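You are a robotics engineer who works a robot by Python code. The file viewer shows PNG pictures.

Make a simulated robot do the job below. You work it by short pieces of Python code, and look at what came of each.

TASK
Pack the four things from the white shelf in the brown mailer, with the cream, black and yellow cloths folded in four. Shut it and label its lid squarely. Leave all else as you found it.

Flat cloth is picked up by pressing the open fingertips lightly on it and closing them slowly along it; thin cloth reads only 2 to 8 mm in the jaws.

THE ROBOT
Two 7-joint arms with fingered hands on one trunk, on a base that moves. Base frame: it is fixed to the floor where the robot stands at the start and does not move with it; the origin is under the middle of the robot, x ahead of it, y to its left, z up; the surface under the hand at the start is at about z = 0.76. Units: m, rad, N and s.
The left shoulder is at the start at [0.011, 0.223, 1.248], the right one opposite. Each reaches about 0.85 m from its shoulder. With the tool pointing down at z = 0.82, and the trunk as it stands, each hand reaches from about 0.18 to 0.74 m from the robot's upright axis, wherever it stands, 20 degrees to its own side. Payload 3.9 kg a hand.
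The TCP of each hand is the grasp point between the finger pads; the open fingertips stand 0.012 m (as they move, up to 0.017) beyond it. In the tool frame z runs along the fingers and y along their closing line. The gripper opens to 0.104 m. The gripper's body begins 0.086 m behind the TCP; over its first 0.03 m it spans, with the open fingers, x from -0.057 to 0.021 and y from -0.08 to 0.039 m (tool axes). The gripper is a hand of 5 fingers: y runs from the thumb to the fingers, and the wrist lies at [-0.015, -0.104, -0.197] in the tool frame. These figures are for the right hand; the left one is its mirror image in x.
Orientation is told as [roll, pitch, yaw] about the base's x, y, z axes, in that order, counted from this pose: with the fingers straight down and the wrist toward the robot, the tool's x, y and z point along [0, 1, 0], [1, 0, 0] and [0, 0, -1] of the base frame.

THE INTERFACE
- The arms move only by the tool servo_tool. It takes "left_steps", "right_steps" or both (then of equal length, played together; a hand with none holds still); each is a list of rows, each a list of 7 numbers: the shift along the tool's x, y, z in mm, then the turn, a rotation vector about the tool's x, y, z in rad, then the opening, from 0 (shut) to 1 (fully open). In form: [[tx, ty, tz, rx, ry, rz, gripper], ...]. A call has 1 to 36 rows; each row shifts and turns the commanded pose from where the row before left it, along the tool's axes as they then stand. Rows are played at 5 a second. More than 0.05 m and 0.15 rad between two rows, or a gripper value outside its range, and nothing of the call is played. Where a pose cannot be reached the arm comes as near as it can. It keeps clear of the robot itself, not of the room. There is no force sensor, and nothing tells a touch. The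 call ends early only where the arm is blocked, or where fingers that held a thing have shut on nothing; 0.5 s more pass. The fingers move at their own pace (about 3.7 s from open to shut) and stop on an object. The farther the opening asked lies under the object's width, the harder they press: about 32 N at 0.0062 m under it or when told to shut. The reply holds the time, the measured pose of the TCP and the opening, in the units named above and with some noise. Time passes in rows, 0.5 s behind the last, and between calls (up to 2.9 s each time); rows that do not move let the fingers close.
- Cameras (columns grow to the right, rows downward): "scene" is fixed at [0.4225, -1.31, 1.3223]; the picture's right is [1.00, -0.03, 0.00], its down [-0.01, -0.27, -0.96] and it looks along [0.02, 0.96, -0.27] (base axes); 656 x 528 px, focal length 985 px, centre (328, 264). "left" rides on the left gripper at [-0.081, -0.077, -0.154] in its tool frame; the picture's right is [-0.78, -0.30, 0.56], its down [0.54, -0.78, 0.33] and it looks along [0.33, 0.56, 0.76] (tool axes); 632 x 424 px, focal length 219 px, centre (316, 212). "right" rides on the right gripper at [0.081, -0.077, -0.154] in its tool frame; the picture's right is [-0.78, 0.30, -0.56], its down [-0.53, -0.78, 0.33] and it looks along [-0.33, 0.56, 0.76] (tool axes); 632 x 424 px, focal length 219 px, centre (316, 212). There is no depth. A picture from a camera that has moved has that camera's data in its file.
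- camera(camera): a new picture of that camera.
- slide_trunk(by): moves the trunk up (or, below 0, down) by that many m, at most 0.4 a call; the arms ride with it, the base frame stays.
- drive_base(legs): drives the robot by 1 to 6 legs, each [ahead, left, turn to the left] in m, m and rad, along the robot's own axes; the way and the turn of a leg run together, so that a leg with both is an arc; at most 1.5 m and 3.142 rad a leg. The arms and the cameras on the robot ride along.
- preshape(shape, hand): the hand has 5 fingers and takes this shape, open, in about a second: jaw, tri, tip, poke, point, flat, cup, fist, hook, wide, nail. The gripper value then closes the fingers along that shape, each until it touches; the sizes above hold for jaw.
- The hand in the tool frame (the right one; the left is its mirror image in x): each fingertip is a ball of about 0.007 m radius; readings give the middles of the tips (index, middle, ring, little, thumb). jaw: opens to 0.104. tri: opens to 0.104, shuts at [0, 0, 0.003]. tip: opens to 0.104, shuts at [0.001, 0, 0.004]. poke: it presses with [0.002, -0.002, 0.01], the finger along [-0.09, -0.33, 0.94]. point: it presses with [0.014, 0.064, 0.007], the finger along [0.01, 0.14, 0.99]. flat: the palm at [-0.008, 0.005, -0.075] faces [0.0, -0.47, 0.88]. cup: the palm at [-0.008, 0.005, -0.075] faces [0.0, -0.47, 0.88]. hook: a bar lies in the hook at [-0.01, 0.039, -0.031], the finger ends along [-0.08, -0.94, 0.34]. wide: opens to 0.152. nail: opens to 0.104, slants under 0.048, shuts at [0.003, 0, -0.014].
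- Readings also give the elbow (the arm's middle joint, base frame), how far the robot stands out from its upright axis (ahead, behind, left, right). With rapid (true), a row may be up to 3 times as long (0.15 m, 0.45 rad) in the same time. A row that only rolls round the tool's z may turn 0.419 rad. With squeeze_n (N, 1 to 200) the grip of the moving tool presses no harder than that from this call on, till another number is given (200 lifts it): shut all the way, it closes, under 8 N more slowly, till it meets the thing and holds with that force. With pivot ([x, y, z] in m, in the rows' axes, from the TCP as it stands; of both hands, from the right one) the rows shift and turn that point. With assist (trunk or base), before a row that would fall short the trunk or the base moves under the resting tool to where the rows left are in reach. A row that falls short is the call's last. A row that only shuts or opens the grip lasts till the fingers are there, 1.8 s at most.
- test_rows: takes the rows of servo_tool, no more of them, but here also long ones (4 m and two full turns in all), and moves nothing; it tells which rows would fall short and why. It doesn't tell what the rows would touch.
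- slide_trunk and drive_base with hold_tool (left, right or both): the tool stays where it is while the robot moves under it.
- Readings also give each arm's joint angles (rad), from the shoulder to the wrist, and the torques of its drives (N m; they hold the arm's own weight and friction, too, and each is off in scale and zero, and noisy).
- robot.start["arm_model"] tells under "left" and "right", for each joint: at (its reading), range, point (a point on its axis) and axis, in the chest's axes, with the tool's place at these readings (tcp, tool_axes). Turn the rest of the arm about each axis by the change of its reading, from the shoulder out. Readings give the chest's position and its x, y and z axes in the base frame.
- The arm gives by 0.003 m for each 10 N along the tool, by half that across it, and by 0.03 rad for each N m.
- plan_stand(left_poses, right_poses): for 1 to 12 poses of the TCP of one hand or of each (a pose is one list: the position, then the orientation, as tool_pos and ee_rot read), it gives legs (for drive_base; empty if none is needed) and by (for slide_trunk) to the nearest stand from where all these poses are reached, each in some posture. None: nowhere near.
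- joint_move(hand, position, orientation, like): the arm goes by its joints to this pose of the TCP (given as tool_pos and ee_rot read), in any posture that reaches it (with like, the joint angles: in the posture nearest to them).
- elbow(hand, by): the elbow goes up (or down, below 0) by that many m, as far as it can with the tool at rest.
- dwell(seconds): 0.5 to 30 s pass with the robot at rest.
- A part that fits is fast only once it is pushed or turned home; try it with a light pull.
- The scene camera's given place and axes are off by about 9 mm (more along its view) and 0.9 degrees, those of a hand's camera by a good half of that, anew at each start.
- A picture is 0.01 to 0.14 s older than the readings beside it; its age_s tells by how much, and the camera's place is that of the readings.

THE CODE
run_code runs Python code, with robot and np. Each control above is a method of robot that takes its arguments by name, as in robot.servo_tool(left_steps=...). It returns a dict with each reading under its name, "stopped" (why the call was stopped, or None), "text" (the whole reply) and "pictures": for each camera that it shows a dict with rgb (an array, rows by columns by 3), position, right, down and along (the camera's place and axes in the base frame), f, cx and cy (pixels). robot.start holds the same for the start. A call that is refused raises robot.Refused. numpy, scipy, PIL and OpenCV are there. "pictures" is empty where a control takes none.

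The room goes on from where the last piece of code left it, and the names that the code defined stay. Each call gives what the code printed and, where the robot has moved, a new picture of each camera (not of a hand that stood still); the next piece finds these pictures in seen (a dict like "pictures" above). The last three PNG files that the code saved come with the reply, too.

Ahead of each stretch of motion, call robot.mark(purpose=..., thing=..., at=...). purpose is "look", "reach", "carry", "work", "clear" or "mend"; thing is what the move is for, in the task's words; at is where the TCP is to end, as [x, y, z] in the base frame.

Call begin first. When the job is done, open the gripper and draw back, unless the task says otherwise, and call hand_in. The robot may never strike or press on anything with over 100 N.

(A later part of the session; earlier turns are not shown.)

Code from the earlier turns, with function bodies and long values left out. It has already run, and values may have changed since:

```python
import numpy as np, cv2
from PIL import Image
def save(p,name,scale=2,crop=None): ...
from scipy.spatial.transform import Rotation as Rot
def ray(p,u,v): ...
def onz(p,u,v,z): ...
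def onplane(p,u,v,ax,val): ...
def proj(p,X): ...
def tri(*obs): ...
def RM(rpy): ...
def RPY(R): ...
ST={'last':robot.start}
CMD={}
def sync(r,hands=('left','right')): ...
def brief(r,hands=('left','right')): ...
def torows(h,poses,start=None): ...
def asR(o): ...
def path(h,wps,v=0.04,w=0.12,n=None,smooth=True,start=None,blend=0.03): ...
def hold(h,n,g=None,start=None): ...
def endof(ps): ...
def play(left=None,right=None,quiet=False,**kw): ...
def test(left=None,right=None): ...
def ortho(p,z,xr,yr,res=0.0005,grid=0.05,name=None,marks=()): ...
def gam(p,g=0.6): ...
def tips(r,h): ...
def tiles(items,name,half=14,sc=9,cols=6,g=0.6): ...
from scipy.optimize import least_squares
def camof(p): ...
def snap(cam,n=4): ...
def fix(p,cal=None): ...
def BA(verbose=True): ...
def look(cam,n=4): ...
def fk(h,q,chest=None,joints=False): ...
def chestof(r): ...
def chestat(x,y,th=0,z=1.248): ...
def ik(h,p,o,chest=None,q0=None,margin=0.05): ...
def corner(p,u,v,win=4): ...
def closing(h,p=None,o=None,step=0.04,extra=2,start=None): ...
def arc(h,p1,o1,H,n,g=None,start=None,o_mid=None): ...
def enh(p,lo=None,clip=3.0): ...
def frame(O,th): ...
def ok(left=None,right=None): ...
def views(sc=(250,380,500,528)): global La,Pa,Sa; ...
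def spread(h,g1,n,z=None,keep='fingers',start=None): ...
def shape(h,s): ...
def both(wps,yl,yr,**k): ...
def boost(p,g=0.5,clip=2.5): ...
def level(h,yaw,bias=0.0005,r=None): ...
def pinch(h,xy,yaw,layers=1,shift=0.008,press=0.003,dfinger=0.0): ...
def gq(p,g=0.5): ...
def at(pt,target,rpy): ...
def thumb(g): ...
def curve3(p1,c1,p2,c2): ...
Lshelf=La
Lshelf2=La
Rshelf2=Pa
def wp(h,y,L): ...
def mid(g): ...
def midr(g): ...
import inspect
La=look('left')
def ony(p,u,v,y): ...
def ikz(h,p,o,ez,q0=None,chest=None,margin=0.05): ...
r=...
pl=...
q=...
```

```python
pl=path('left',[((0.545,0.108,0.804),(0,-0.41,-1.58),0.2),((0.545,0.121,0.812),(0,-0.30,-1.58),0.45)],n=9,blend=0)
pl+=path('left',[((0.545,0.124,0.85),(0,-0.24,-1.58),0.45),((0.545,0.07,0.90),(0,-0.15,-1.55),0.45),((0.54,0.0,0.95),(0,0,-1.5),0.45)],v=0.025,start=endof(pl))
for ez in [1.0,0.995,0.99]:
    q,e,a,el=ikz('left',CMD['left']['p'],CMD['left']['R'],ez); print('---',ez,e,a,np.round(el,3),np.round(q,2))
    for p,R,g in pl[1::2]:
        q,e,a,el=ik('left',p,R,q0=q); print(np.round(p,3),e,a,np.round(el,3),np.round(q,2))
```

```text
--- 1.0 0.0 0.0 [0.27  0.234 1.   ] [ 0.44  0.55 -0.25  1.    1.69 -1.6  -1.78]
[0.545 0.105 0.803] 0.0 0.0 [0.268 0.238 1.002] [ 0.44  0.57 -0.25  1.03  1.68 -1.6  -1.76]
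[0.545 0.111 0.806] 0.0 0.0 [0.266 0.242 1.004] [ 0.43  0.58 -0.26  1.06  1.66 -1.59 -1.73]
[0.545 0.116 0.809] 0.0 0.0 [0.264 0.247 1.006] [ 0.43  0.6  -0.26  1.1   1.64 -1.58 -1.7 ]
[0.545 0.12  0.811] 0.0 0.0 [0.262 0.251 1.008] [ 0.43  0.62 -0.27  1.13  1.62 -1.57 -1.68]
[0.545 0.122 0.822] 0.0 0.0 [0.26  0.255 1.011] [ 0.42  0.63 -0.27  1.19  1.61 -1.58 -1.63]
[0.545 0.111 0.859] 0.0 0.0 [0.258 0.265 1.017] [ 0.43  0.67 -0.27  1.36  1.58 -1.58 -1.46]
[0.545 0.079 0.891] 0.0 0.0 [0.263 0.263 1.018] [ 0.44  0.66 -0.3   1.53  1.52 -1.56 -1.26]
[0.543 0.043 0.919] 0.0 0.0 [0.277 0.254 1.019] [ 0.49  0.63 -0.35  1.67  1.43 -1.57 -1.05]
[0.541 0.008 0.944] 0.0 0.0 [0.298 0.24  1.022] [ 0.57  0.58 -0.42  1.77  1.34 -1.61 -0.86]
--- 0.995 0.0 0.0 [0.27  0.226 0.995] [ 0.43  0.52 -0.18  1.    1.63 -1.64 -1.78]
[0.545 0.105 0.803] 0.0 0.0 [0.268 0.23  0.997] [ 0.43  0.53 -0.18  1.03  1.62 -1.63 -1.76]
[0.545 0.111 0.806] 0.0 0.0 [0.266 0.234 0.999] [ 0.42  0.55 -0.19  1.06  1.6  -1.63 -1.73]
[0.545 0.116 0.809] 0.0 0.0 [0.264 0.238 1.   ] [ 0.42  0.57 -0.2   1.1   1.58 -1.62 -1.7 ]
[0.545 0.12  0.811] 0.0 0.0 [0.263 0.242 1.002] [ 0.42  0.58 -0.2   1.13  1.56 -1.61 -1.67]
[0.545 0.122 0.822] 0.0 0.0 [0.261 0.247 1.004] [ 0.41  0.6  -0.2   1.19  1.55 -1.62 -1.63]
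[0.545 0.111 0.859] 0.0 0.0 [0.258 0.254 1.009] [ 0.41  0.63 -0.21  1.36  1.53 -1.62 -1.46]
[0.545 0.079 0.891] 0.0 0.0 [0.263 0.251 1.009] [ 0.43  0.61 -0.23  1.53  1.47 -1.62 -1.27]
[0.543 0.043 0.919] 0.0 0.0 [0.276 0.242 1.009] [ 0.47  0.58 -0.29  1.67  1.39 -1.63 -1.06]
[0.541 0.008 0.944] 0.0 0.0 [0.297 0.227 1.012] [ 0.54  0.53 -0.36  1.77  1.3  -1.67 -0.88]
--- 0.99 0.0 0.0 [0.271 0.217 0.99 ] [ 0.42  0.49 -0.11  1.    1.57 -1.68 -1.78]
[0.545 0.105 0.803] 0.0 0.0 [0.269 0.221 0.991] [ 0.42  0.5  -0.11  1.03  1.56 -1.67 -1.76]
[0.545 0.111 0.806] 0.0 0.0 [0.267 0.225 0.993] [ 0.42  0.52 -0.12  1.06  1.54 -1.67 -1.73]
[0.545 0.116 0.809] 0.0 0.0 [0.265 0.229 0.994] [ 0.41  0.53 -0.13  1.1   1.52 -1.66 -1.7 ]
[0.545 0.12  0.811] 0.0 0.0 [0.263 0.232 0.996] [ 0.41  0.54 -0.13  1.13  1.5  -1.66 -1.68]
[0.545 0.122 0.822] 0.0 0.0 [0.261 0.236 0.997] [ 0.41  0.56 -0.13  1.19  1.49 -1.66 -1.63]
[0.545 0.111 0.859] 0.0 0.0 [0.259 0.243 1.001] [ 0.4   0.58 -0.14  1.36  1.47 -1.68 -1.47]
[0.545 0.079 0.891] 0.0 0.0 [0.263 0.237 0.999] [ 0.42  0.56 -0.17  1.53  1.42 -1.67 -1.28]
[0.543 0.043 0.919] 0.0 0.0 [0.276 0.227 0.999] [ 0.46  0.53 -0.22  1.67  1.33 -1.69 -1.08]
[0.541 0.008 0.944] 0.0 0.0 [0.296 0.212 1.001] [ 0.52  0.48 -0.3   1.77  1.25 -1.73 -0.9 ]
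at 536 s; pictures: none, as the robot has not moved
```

```python
robot.mark(purpose='clear',thing='yellow cloth',at=[0.54,0.0,0.95])
r=robot.elbow(hand='left',by=-0.018); ST['last']=r; print(r['left_elbow'],r['stopped'],r['left_tool_pos'],r['left_gripper_width'])
if r['left_elbow'][1]<0.235 and ok(pl):
    r=play(pl); print(r['stands out'],r['left_joint angles'])
    views((280,250,520,450))
    ortho(gq(La,0.6),0.785,(0.40,0.66),(-0.07,0.27),0.0003,0.05,'b.png')
```

```text
[0.269, 0.228, 0.996] None [0.5446, 0.1001, 0.7994] 0.0027
t=541.5 stopped=None base=[0.127, -0.1579, 0.008]
 left [0.5407, -0.0008, 0.9493] [0.003, 0.003, -1.499] w=0.0464 err(mm)=[ 0.7 -0.8 -0.7] elbow=[0.303, 0.229, 1.018]
[0.48, 0.33, 0.46, 0.6] [0.576, 0.541, -0.41, 1.789, 1.29, -1.651, -0.826]
at 542 s; pictures: scene, left, a.png, c.png, b.png
```

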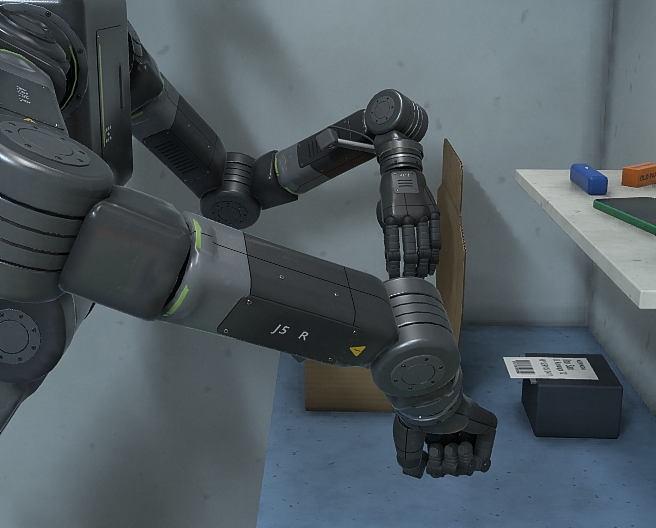

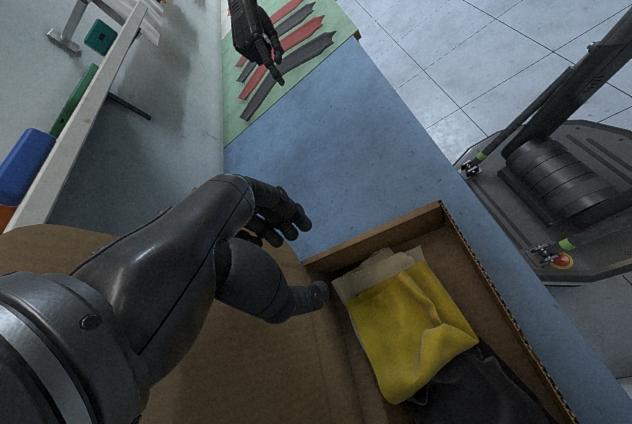

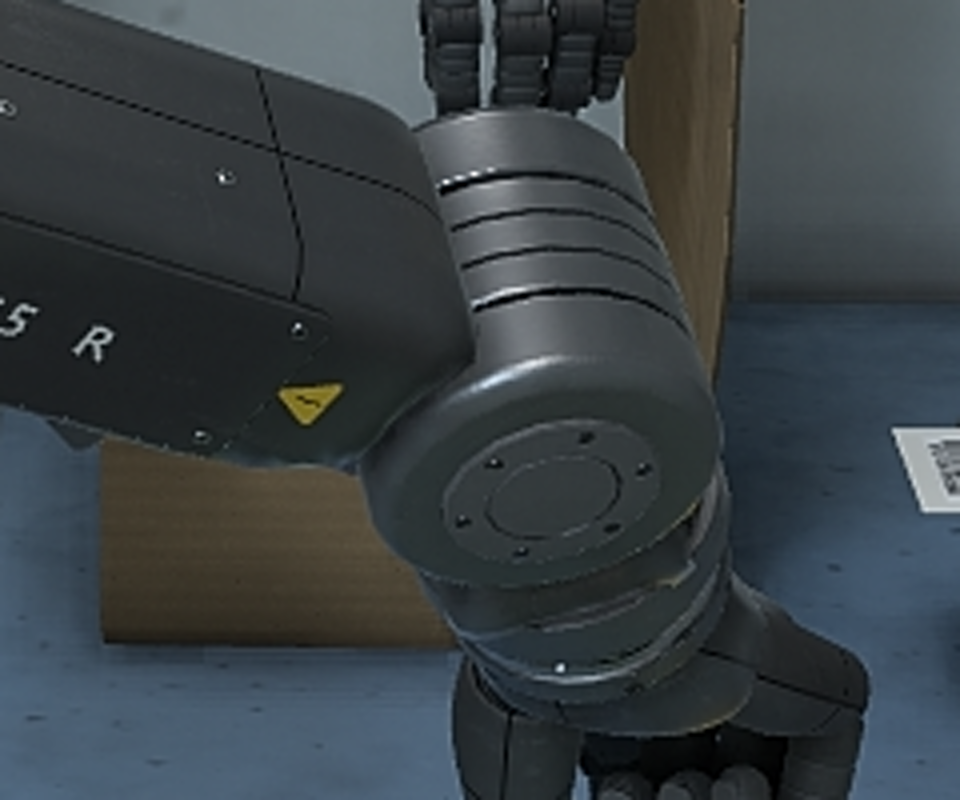

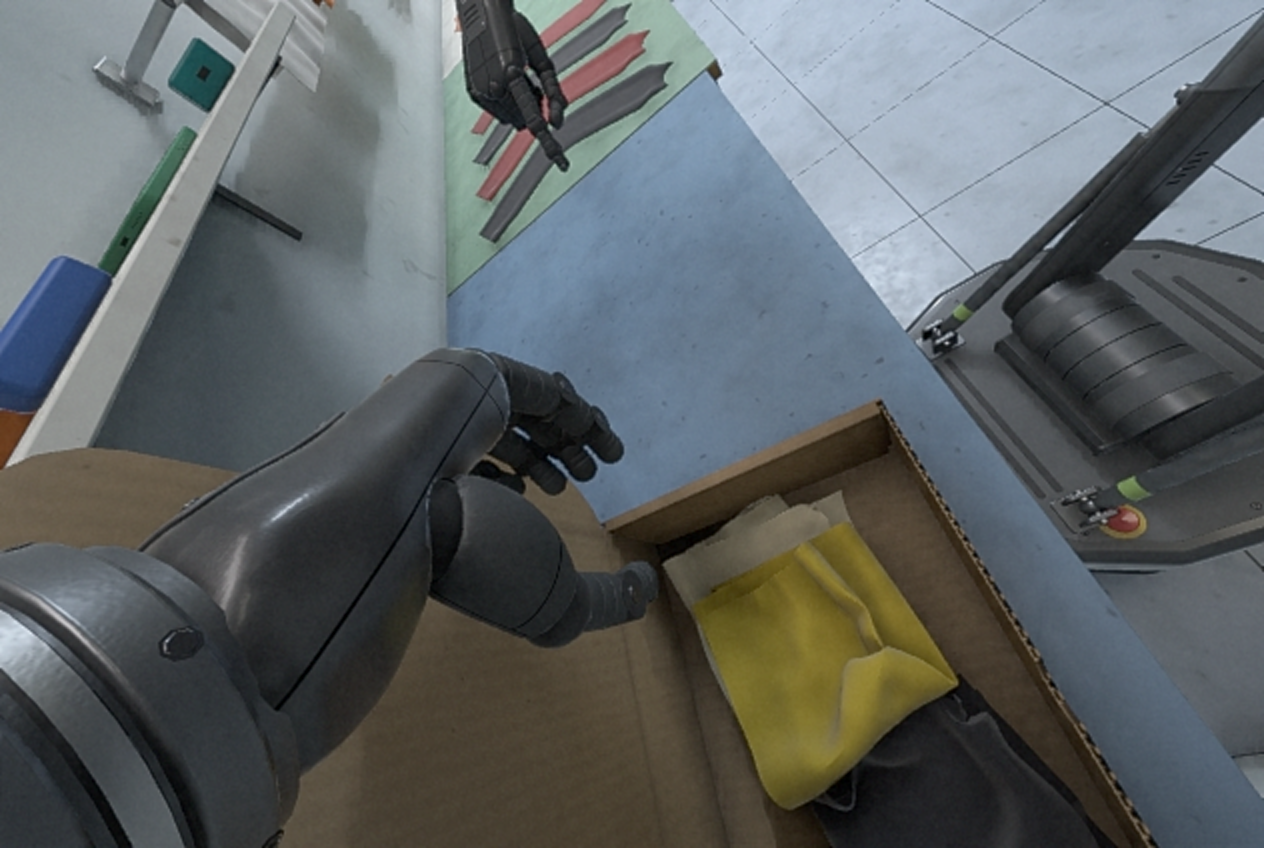

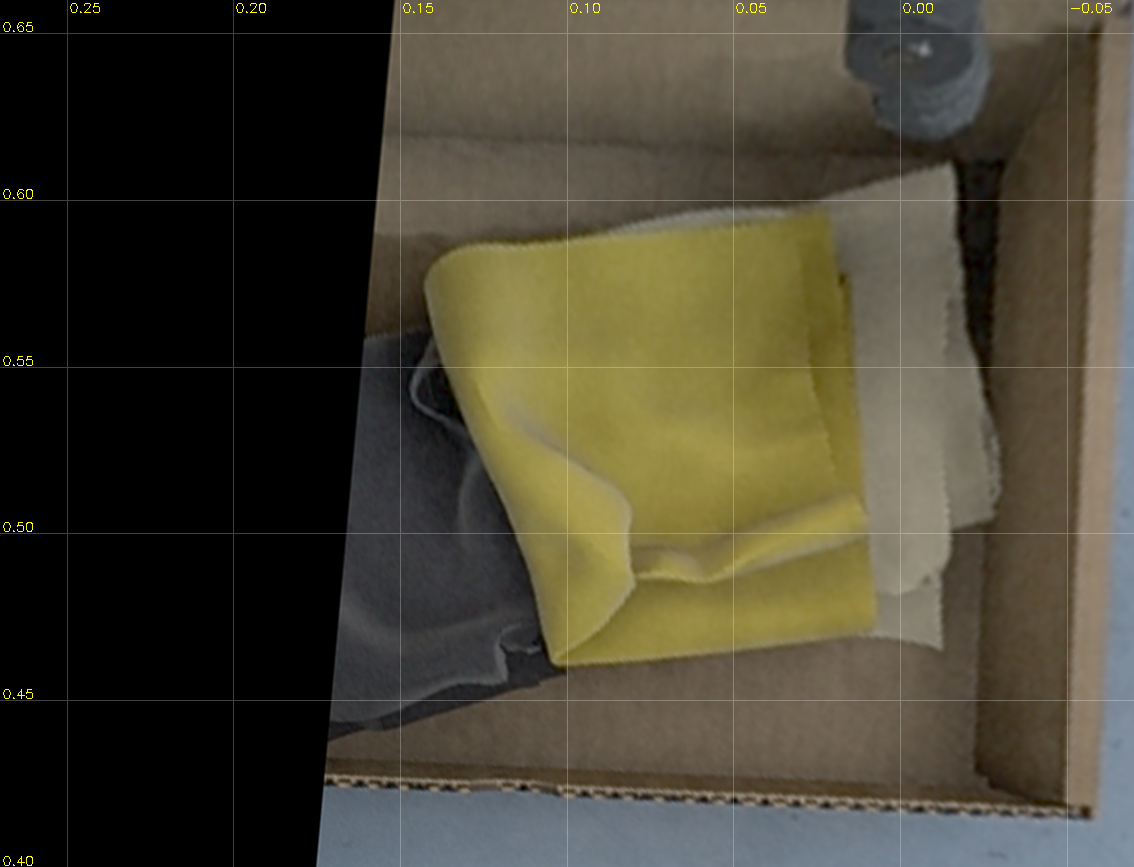

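```python
Lshelf3=La
for n,p in [('Lshelf',Lshelf),('Lshelf2',Lshelf2),('Rshelf2',Rshelf2),('La',La)]:
    print(n,np.round(p['position'],3),np.round(p['along'],2))
save(gam(Lshelf,0.8),'a.png',2);save(gam(Lshelf2,0.8),'b.png',2);save(gam(Rshelf2,0.8),'c.png',2)
```

```text
Lshelf [ 0.385 -0.249  1.209] [ 0.63  0.33 -0.71]
Lshelf2 [ 0.347 -0.231  1.199] [ 0.67  0.09 -0.74]
Rshelf2 [ 0.336 -0.306  1.177] [ 0.72 -0.19 -0.67]
La [0.447 0.072 1.103] [ 0.37 -0.53 -0.76]
at 542 s; pictures: a.png, b.png, c.png
```

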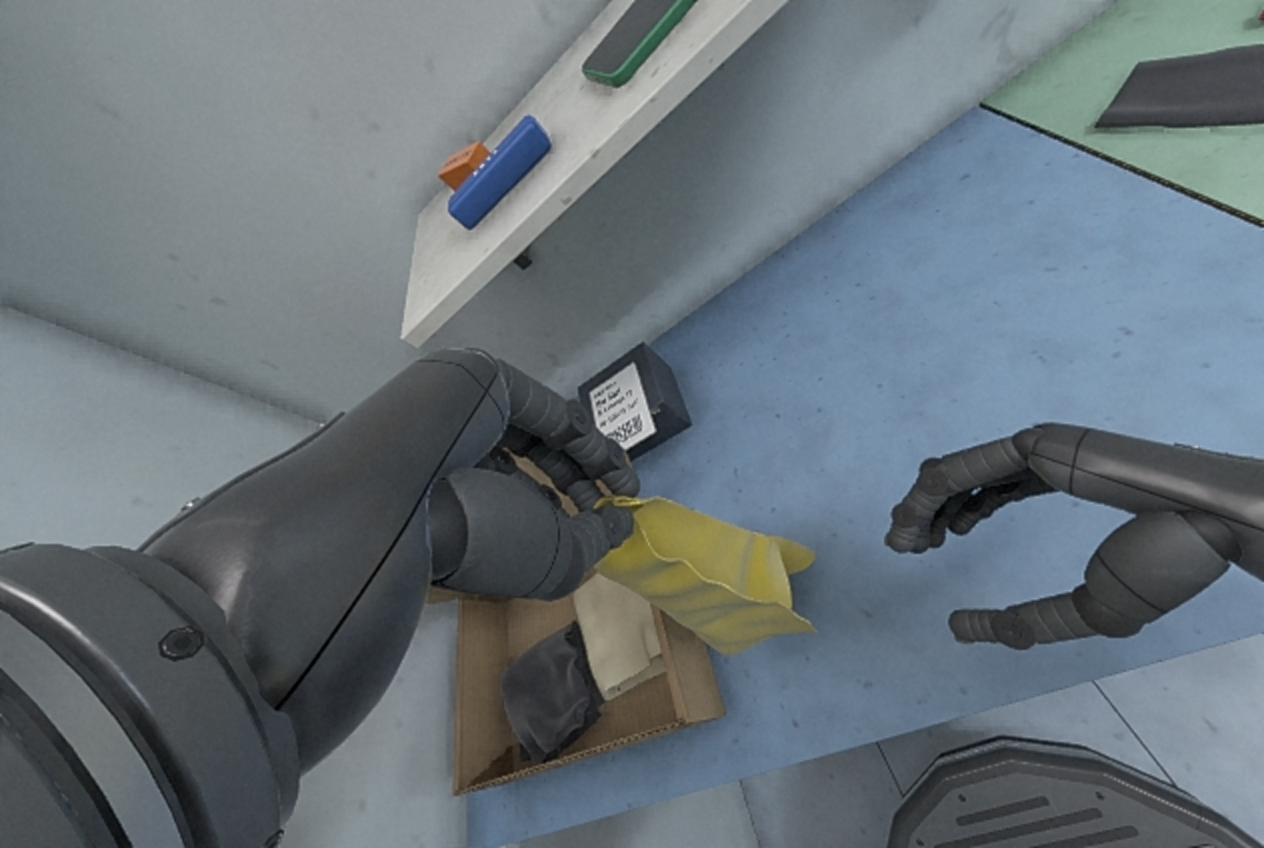

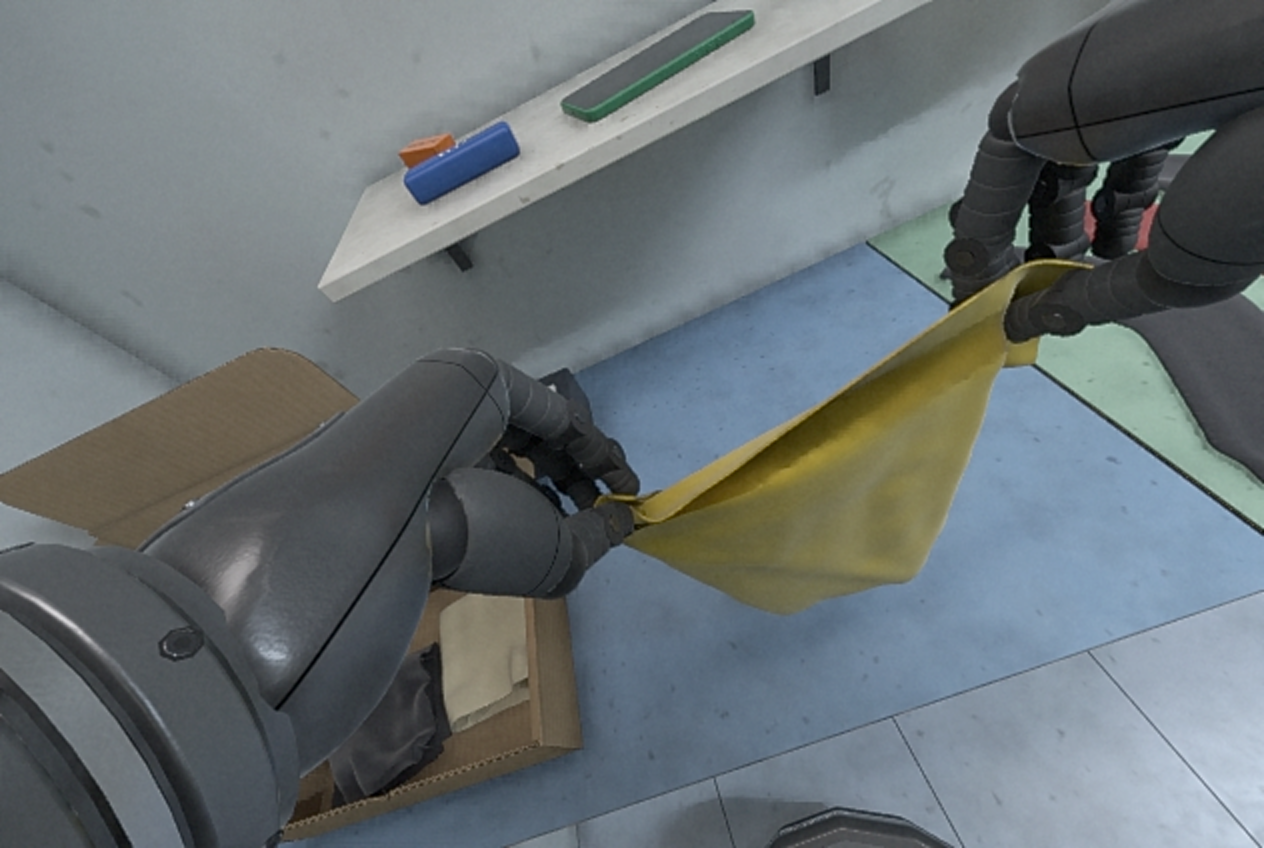

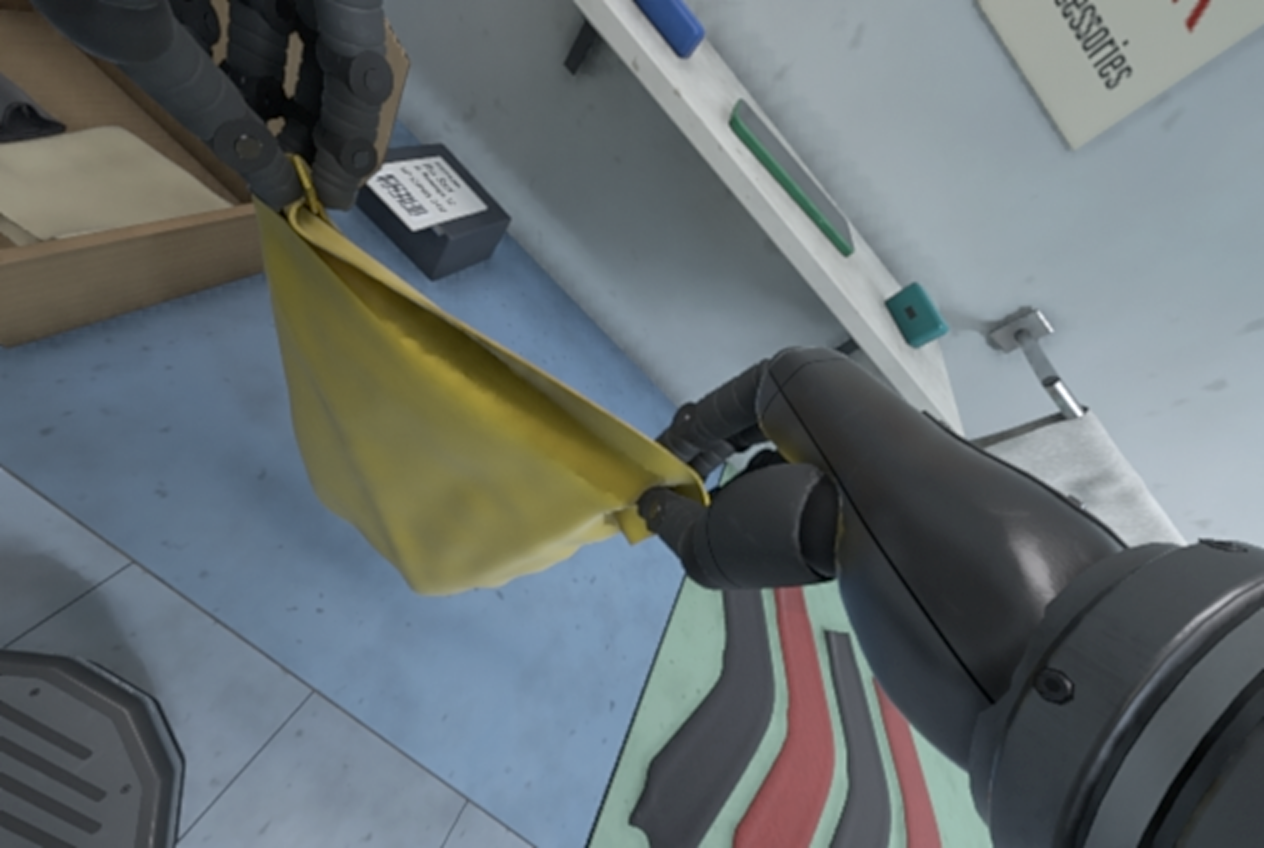

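```python
Sa=look('scene',6)
save(Sa,'a.png',8,(505,145,656,260))
save(gam(Lshelf,0.8),'b.png',8,(195,0,360,130))
save(gam(Lshelf2,0.8),'c.png',6,(185,0,390,115))
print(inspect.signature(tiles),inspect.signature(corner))
```

```text
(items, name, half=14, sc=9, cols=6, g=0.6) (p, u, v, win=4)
at 542 s; pictures: a.png, b.png, c.png
```

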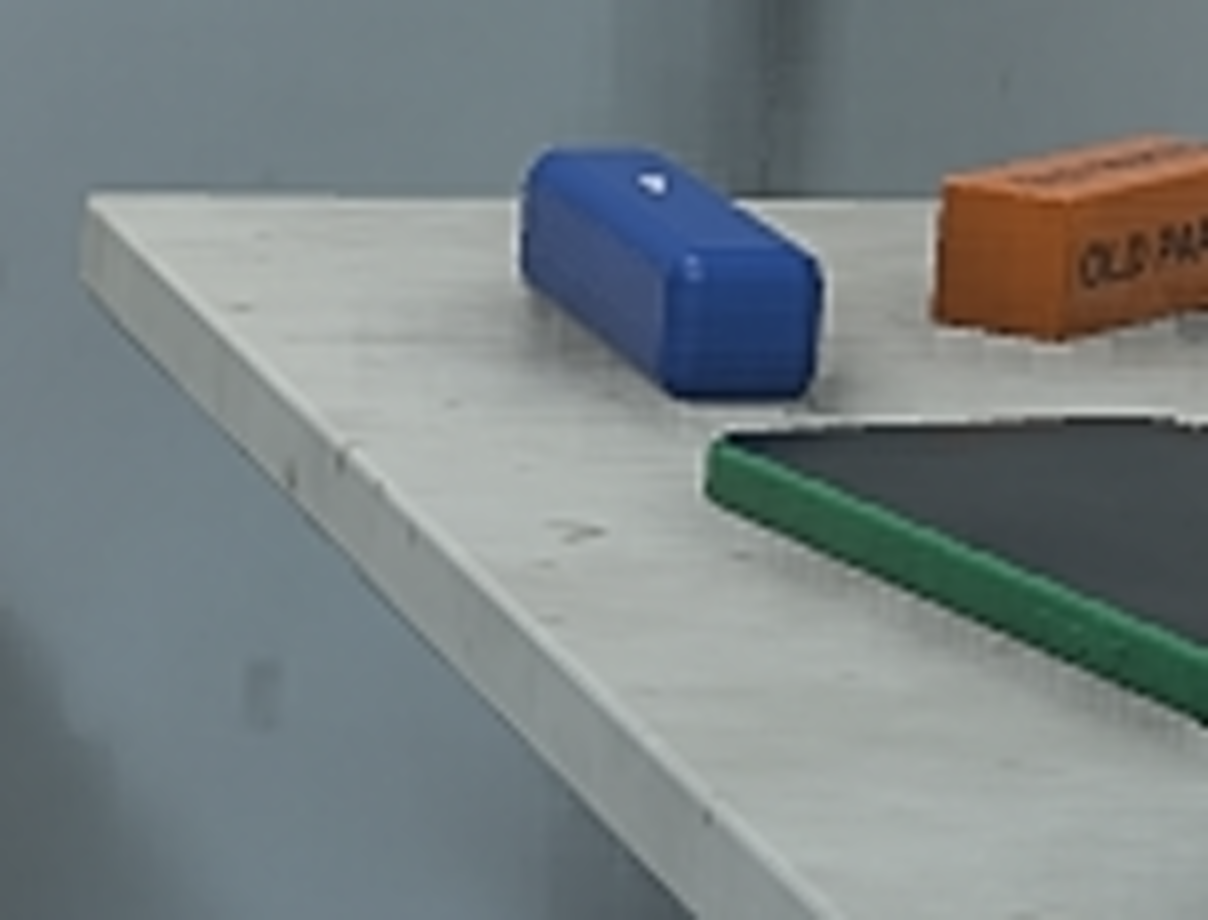

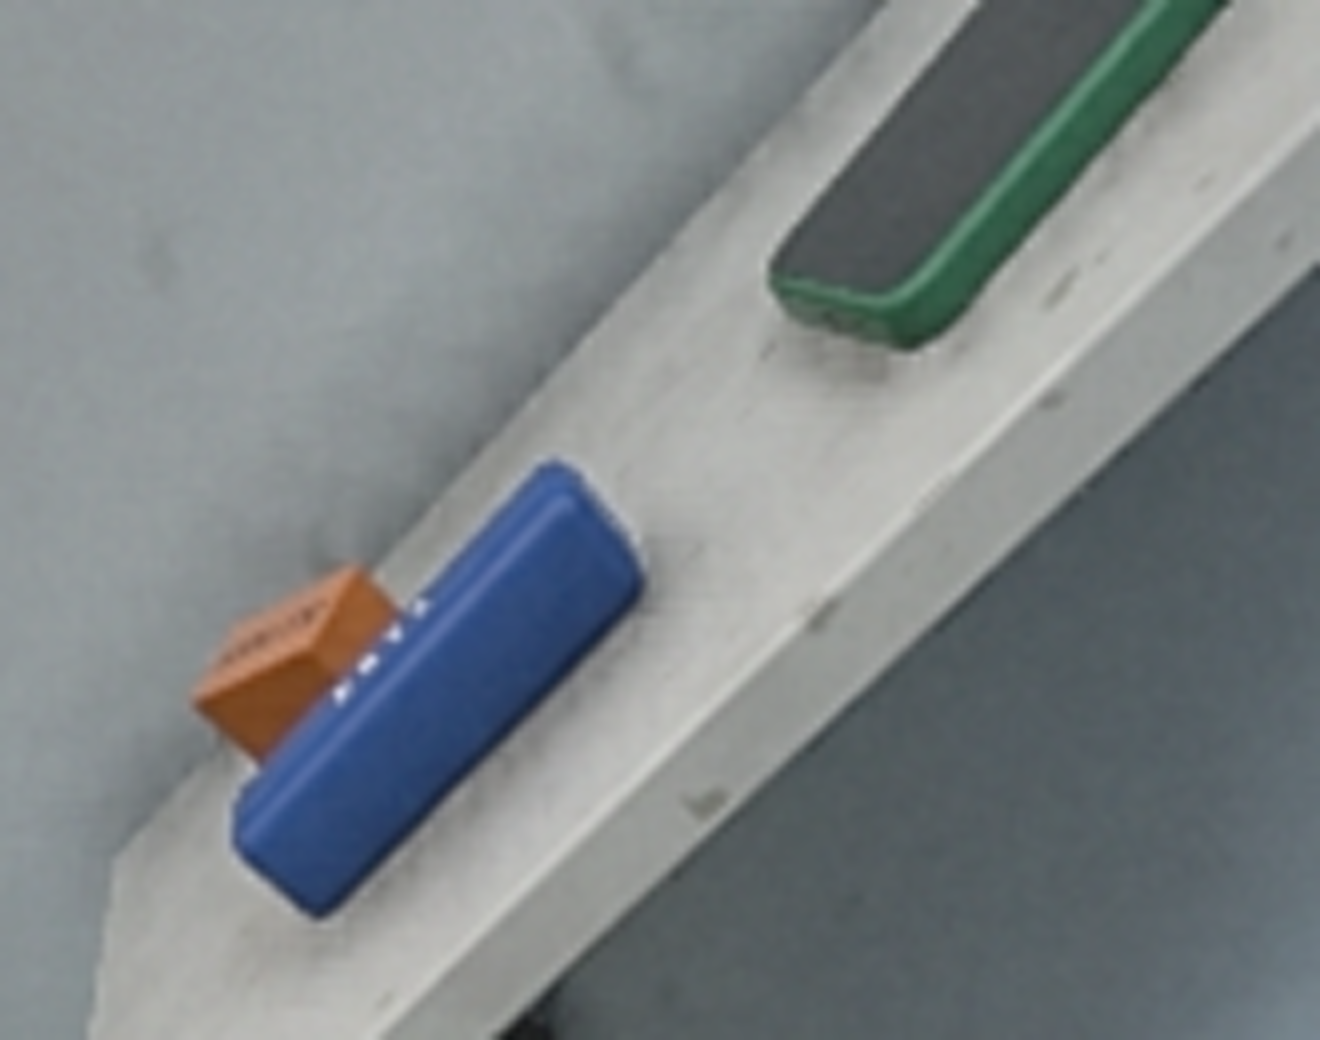

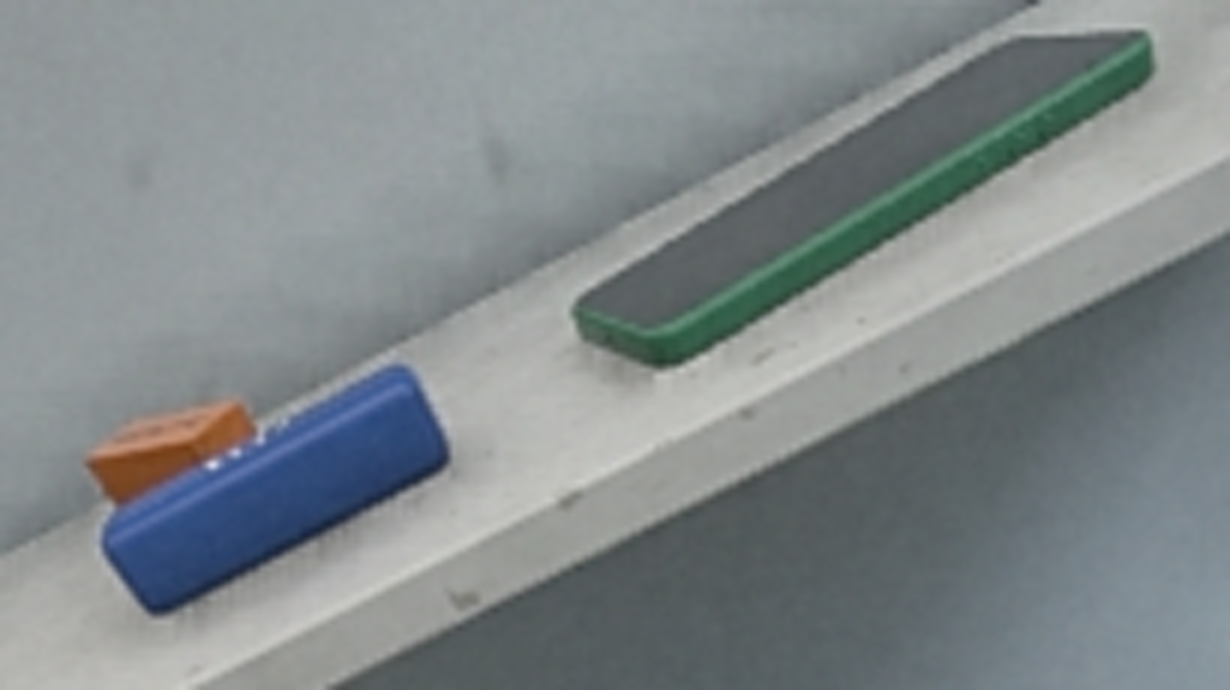

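```python
from scipy.spatial import ConvexHull
def rbox(c,yaw,dims,rad,z0):
    L,W,H=dims; pts=[]
    dirs=np.array([[np.cos(a)*np.cos(b),np.sin(a)*np.cos(b),np.sin(b)] for a in np.linspace(0,np.pi/2,4) for b in np.linspace(0,np.pi/2,4)])
    for sx in (-1,1):
        for sy in (-1,1):
            for sz in (-1,1):
                s=np.array([sx,sy,sz]); pts.append(s*(np.array([L,W,H])/2-rad)+dirs*s*rad)
    P=np.vstack(pts); Rz=Rot.from_euler('z',yaw).as_matrix()
    return P@Rz.T+np.array([c[0],c[1],z0+H/2])
def hulldist(uv,pts):
    eq=ConvexHull(uv).equations
    return (pts@eq[:,:2].T+eq[:,2]).max(1)
def seg(p,roi,test,sc=4):
    x0,y0,x1,y1=roi; im=cv2.resize(np.ascontiguousarray(p['rgb'][y0:y1,x0:x1]),None,fx=sc,fy=sc,interpolation=cv2.INTER_CUBIC).astype(np.float32)
    m=test(im[...,0],im[...,1],im[...,2]).astype(np.uint8)
    m=cv2.morphologyEx(m,cv2.MORPH_OPEN,np.ones((3,3),np.uint8))
    n,lab,st,_=cv2.connectedComponentsWithStats(m); k=1+np.argmax(st[1:,4]); m=(lab==k).astype(np.uint8)
    c=max(cv2.findContours(m,cv2.RETR_EXTERNAL,cv2.CHAIN_APPROX_NONE)[0],key=len)[:,0].astype(float)
    pts=(c+0.5)/sc+[x0,y0]
    H,W=p['rgb'].shape[:2]
    keep=(pts[:,0]>max(x0,0)+1)&(pts[:,0]<min(x1,W)-1)&(pts[:,1]>max(y0,0)+1)&(pts[:,1]<min(y1,H)-1)
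    return pts[keep][::3]
def fitbox(obs,x0,rad,z0=1.099,fz=False):
    def f(x):
        P=rbox(x[:2],x[2],x[3:6],rad,z0+(x[6] if fz else 0)); out=[]
        for p,pts in obs:
            d=np.linalg.norm(np.array(p['position'])-P.mean(0))/p['f']*1000
            out.append(hulldist(proj(p,P),pts)*d/np.sqrt(len(pts))*8)
        return np.concatenate(out)
    s=least_squares(f,list(x0)+([0] if fz else []),loss='soft_l1',x_scale=[0.01,0.01,0.2,0.01,0.01,0.01]+([0.01] if fz else []))
    return s.x,float(np.sqrt((s.fun**2).mean()))
def overlay(obs,P,name,sc=6,pad=14):
    ims=[]
    for p,pts in obs:
        uv=proj(p,P); hl=uv[ConvexHull(uv).vertices]
        H,W=p['rgb'].shape[:2]
        x0,y0=np.clip(hl.min(0)-pad,0,[W-10,H-10]).astype(int); x1,y1=np.clip(hl.max(0)+pad,10,[W,H]).astype(int)
        s=min(sc*2,420/max(x1-x0,y1-y0))
        im=cv2.resize(np.ascontiguousarray(gam(p,0.8)[y0:y1,x0:x1]),None,fx=s,fy=s,interpolation=cv2.INTER_CUBIC)
        cv2.polylines(im,[((hl-[x0,y0])*s).astype(np.int32)],True,(255,255,0),1)
        for q in pts: cv2.circle(im,tuple(((q-[x0,y0])*s).astype(int)),1,(255,0,0),-1)
        can=np.zeros((424,424,3),np.uint8); can[:im.shape[0],:im.shape[1]]=im[:424,:424]; ims.append(can)
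    while len(ims)%3: ims.append(np.zeros_like(ims[0]))
    Image.fromarray(np.vstack([np.hstack(ims[i:i+3]) for i in range(0,len(ims),3)])).save(name)
isblue=lambda r,g,b:(b-r>0.33*b+4)&(b-g>0.2*b+2)
isor=lambda r,g,b:(r-b>0.22*r+4)
obsB=[(Sa,seg(Sa,(560,155,615,200),isblue)),(Lshelf,seg(Lshelf,(215,50,285,122),isblue)),(Lshelf2,seg(Lshelf2,(195,55,268,108),isblue)),(Rshelf2,seg(Rshelf2,(305,0,360,35),isblue)),(Lshelf3,seg(Lshelf3,(0,120,62,212),isblue))]
xB,e=fitbox(obsB,[0.76,-0.17,1.57,0.09,0.022,0.022],0.004,fz=True); print(np.round(xB,4),e)
overlay(obsB,rbox(xB[:2],xB[2],xB[3:6],0.004,1.099+xB[6]),'a.png')
obsO=[(Sa,seg(Sa,(615,155,656,195),isor)),(Lshelf,seg(Lshelf,(212,62,252,100),isor)),(Lshelf2,seg(Lshelf2,(195,60,235,90),isor))]
# drop the points that border on the blue bar
PB=rbox(xB[:2],xB[2],xB[3:6],0.004,1.099+xB[6])
obsO=[(p,pts[hulldist(proj(p,PB),pts)>1.2]) for p,pts in obsO]
xO,e=fitbox(obsO,[0.83,-0.12,0.9,0.07,0.02,0.02],0.0005); print(np.round(xO,4),e)
overlay(obsO,rbox(xO[:2],xO[2],xO[3:6],0.0005,1.099),'b.png')
```

```text
[ 0.7504 -0.1643  1.5518  0.0904  0.0224  0.0204  0.0029] 1.4838152492450818
Traceback (most recent call last):
  File "code164", line 50, in <module>
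    overlay(obsB,rbox(xB[:2],xB[2],xB[3:6],0.004,1.099+xB[6]),'a.png')
    ~~~~~~~^^^^^^^^^^^^^^^^^^^^^^^^^^^^^^^^^^^^^^^^^^^^^^^^^^^^^^^^^^^
  File "code164", line 40, in overlay
    im=cv2.resize(np.ascontiguousarray(gam(p,0.8)[y0:y1,x0:x1]),None,fx=s,fy=s,interpolation=cv2.INTER_CUBIC)
                                       ~~~~~~~~~~^^^^^^^^^^^^^
KeyError: (slice(np.int64(149), np.int64(207), None), slice(np.int64(555), np.int64(620), None))
at 542 s; pictures: none, as the robot has not moved
```

```python
def overlay(obs,P,name,sc=6,pad=14):
    ims=[]
    for p,pts in obs:
        uv=proj(p,P); hl=uv[ConvexHull(uv).vertices]
        H,W=p['rgb'].shape[:2]
        x0,y0=np.clip(hl.min(0)-pad,0,[W-10,H-10]).astype(int); x1,y1=np.clip(hl.max(0)+pad,10,[W,H]).astype(int)
        s=min(sc*2,420/max(x1-x0,y1-y0))
        im=cv2.resize(np.ascontiguousarray(p['rgb'][y0:y1,x0:x1]),None,fx=s,fy=s,interpolation=cv2.INTER_CUBIC)
        cv2.polylines(im,[((hl-[x0,y0])*s).astype(np.int32)],True,(255,255,0),1)
        for q in pts: cv2.circle(im,tuple(int(v) for v in (q-[x0,y0])*s),1,(255,0,0),-1)
        can=np.zeros((424,424,3),np.uint8); can[:im.shape[0],:im.shape[1]]=im[:424,:424]; ims.append(can)
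    while len(ims)%3: ims.append(np.zeros_like(ims[0]))
    Image.fromarray(np.vstack([np.hstack(ims[i:i+3]) for i in range(0,len(ims),3)])).save(name)
overlay(obsB,rbox(xB[:2],xB[2],xB[3:6],0.004,1.099+xB[6]),'a.png')
obsO=[(Sa,seg(Sa,(615,155,656,195),isor)),(Lshelf,seg(Lshelf,(212,62,252,100),isor)),(Lshelf2,seg(Lshelf2,(195,60,235,90),isor))]
PB=rbox(xB[:2],xB[2],xB[3:6],0.004,1.099+xB[6])
obsO=[(p,pts[hulldist(proj(p,PB),pts)>1.5]) for p,pts in obsO]
xO,e=fitbox(obsO,[0.83,-0.12,0.9,0.07,0.02,0.02],0.0005,z0=1.10); print(np.round(xO,4),e)
overlay(obsO,rbox(xO[:2],xO[2],xO[3:6],0.0005,1.10),'b.png')
def isph(r,g,b): return ((g-r>0.25*g+3)&(g-b>2))|((r+g+b)<3*92)
obsP=[(Sa,seg(Sa,(585,192,656,240),isph)),(Lshelf,seg(Lshelf,(286,0,352,47),isph)),(Lshelf2,seg(Lshelf2,(275,2,382,66),isph))]
xP,e=fitbox(obsP,[0.78,-0.35,1.65,0.15,0.07,0.009],0.003,z0=1.10); print(np.round(xP,4),e)
isteal=lambda r,g,b:(g-r>0.3*g+3)
obsT=[(Rshelf2,seg(Rshelf2,(436,135,480,180),isteal)),(Lshelf3,seg(Lshelf3,(78,14,124,60),isteal))]
xT,e=fitbox(obsT,[0.78,-0.53,1.57,0.04,0.03,0.04],0.004,z0=1.10); print(np.round(xT,4),e)
overlay(obsP,rbox(xP[:2],xP[2],xP[3:6],0.003,1.10),'c.png'); overlay(obsT,rbox(xT[:2],xT[2],xT[3:6],0.004,1.10),'d.png')
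Image.fromarray(np.vstack([np.array(Image.open('c.png')),np.array(Image.open('d.png'))])).save('c.png')
Image.open('a.png').save('a2.png');Image.open('b.png').save('b2.png');Image.open('c.png').save('c2.png')
```

```text
[ 0.8295 -0.1303  0.7085  0.0603  0.0231  0.0212] 0.5014377037000112
[ 0.7724 -0.3314  1.7527  0.147   0.0732  0.0082] 0.47771603958208375
[ 0.7509 -0.4878  0.8365  0.049   0.0106  0.0327] 3.6933679471486807
at 542 s; pictures: a2.png, b2.png, c2.png
```

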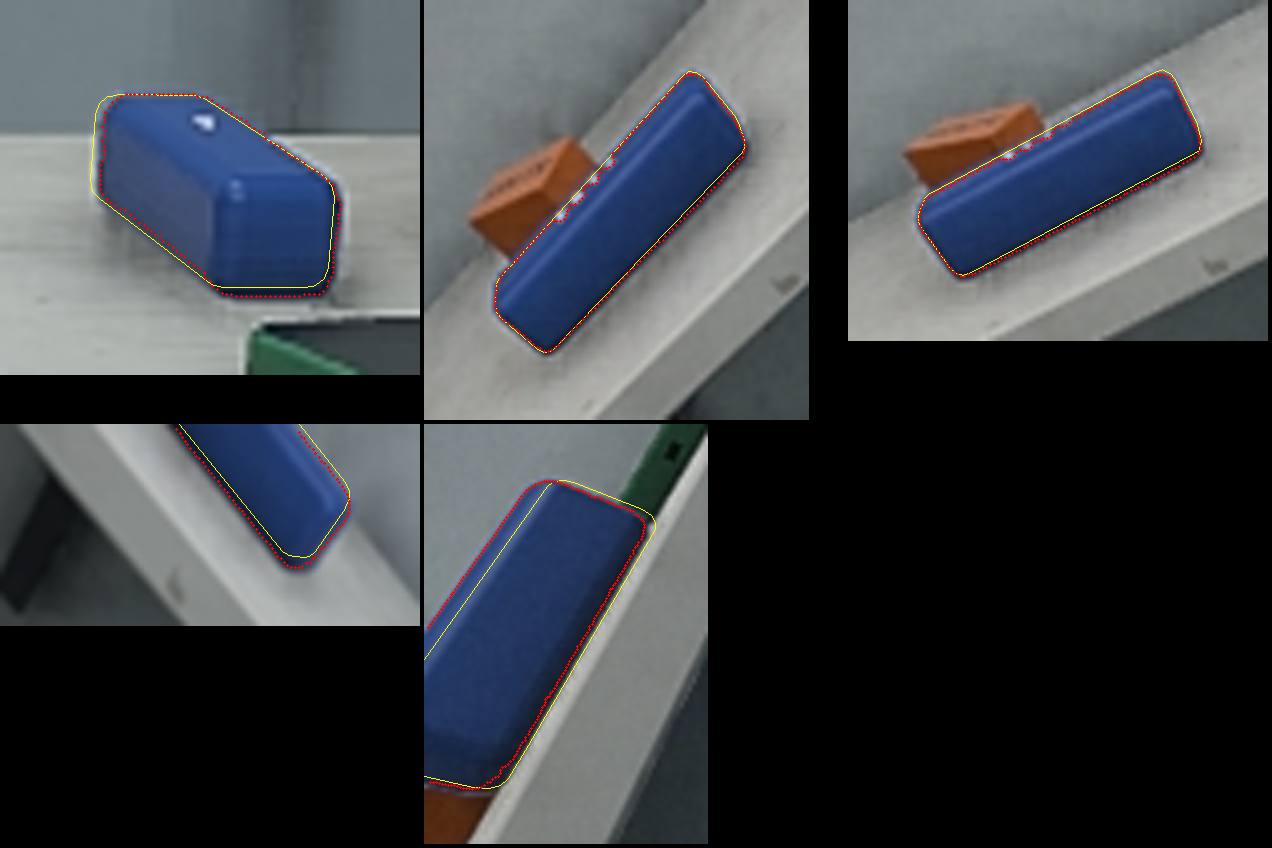

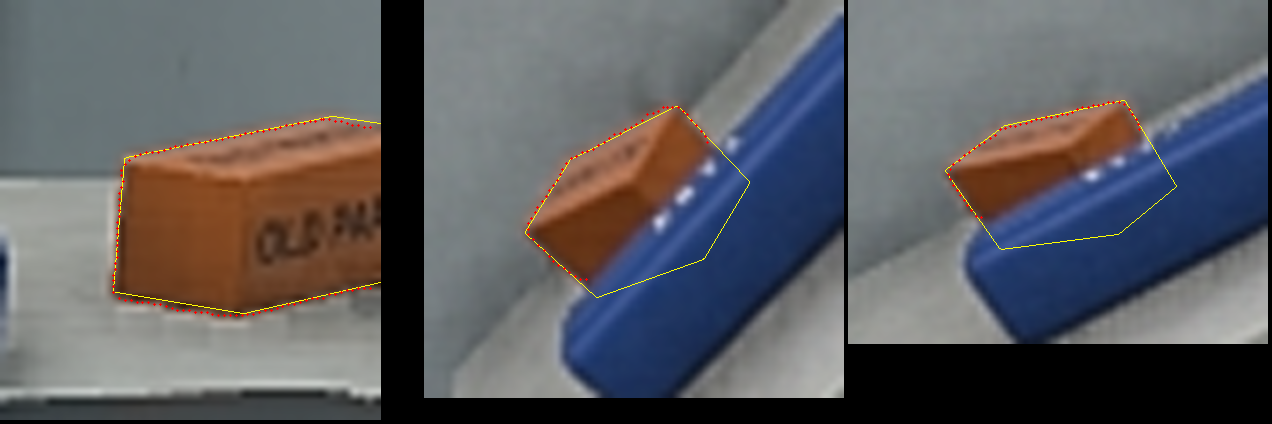

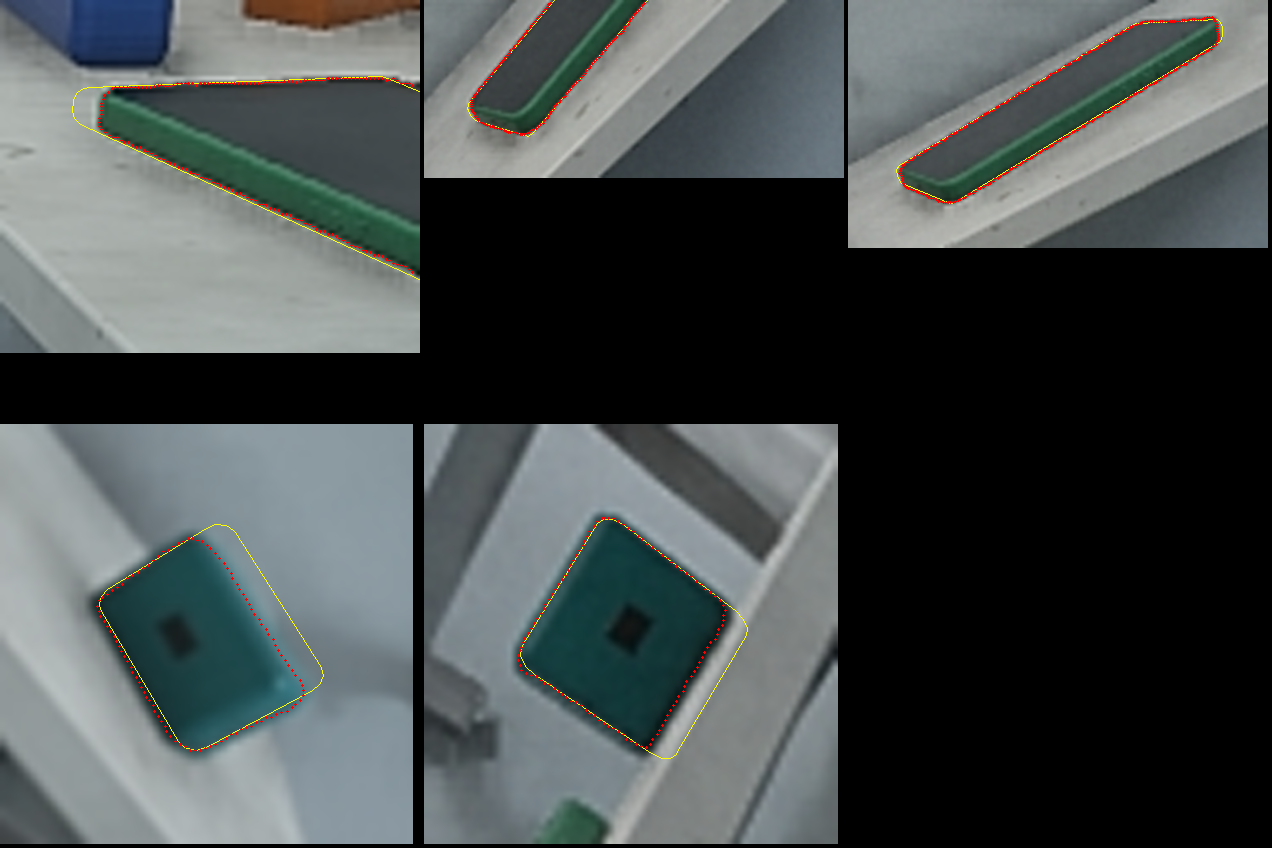

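```python
print('shelf back-left',tri((Lshelf,209.7,107.3),(Lshelf2,183.5,93.5)),onz(Lshelf,209.7,107.3,1.099),onz(Lshelf2,183.5,93.5,1.099))
print('shelf front-left',onz(Lshelf2,159,143.5,1.099))
def pred(h,ps,step=2,q=None):
    q=ST['last'][h+'_joint angles'] if q is None else q
    sg=1 if h=='left' else -1
    for i,(p,R,g) in enumerate(ps):
        q,e,a,el=ik(h,p,R,q0=q)
        if i%step==step-1 or i==len(ps)-1: print(i,np.round(p,3),e,a,'el',np.round(el,3),'wr',np.round(p+R@[0.015*sg,-0.104,-0.197],3),np.round(q,2))
    return q
pl=path('left',[((0.535,-0.06,1.04),(0,0,-1.0),0.42),((0.57,-0.14,1.15),(0,0,-0.45),0.4),((0.66,-0.164,1.18),(0,0,-0.12),0.38),((0.735,-0.164,1.17),(0,0,-0.02),0.38)])
print(len(pl)); pred('left',pl); print(ok(pl))
```

```text
shelf back-left (array([ 0.8946, -0.0413,  1.1018]), [array([0., 0.]), array([-0., -0.])]) [ 0.908  -0.0358  1.099 ] [ 0.9097 -0.0361  1.099 ]
shelf front-left [ 0.6938 -0.0322  1.099 ]
15
1 [ 0.538 -0.018  0.978] 0.0 0.0 el [0.309 0.221 1.017] wr [0.53  0.086 1.175] [ 0.59  0.52 -0.4   1.89  1.22 -1.65 -0.6 ]
3 [ 0.536 -0.047  1.02 ] 0.0 0.0 el [0.328 0.202 1.02 ] wr [0.503 0.053 1.217] [ 0.65  0.45 -0.41  2.02  1.08 -1.7  -0.25]
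5 [ 0.543 -0.078  1.065] 0.0 0.0 el [0.363 0.169 1.036] wr [0.488 0.011 1.262] [ 0.77  0.35 -0.46  2.07  0.92 -1.81  0.07]
7 [ 0.558 -0.113  1.113] 0.0 0.0 el [0.403 0.125 1.067] wr [ 0.483 -0.039  1.31 ] [ 0.93  0.21 -0.53  2.03  0.76 -1.94  0.34]
9 [ 0.585 -0.143  1.154] 0.0 0.0 el [0.438 0.109 1.128] wr [ 0.495 -0.089  1.351] [ 1.15  0.17 -0.69  1.88  0.72 -1.96  0.64]
11 [ 0.648 -0.16   1.175] 0.0 0.0 el [0.454 0.075 1.168] wr [ 0.548 -0.128  1.372] [ 1.29  0.07 -0.74  1.58  0.58 -1.92  0.73]
13 [ 0.717 -0.164  1.172] 0.0 0.0 el [0.46  0.05  1.196] wr [ 0.614 -0.144  1.369] [ 1.37 -0.01 -0.77  1.24  0.51 -1.76  0.71]
14 [ 0.735 -0.164  1.17 ] 0.0 0.0 el [0.46  0.043 1.204] wr [ 0.631 -0.147  1.367] [ 1.4  -0.03 -0.78  1.14  0.5  -1.71  0.7 ]
True
at 542 s; pictures: scene
```

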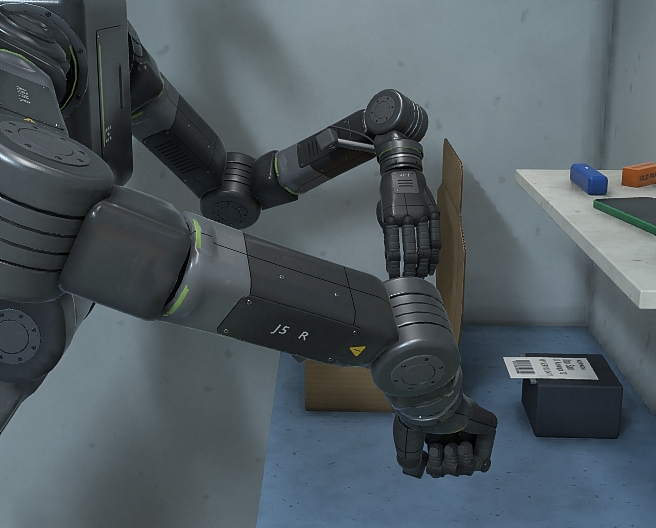

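```python
pl=path('left',[((0.52,-0.065,1.04),(0,-0.12,-1.1),0.42),((0.565,-0.15,1.145),(0,-0.2,-0.5),0.4),((0.66,-0.164,1.175),(0,-0.1,-0.12),0.38),((0.74,-0.164,1.16),(0,0,-0.02),0.38)])
if ok(pl):
    robot.mark(purpose='reach',thing='blue bar on the shelf',at=[0.75,-0.164,1.115])
    r=play(pl); print(r['stands out'],r['left_joint angles'],r['left_fingertips'])
    views((480,40,656,260)); Lb1=La
    mk=[t[:2] for t in tips(r,'left')]
    ortho(gq(La,0.8),1.12,(0.66,0.92),(-0.42,-0.02),0.0004,0.05,'b.png',mk)
```

```text
t=545.3 stopped=None base=[0.127, -0.1579, 0.008]
 left [0.7403, -0.1647, 1.1596] [0.004, 0.002, -0.021] w=0.0403 err(mm)=[ 0.3 -0.7 -0.4] elbow=[0.463, 0.074, 1.239]
[0.68, 0.32, 0.3, 0.6] [1.52, 0.07, -1.065, 1.127, 0.775, -1.583, 0.838] [[-0.0056, 0.0265, 0.0033], [0.0118, 0.0265, 0.0039], [0.0271, 0.0281, 0.0001], [0.0426, 0.0306, -0.012], [-0.0002, -0.0278, 0.003]]
at 545 s; pictures: scene, left, a.png, c.png, b.png
```

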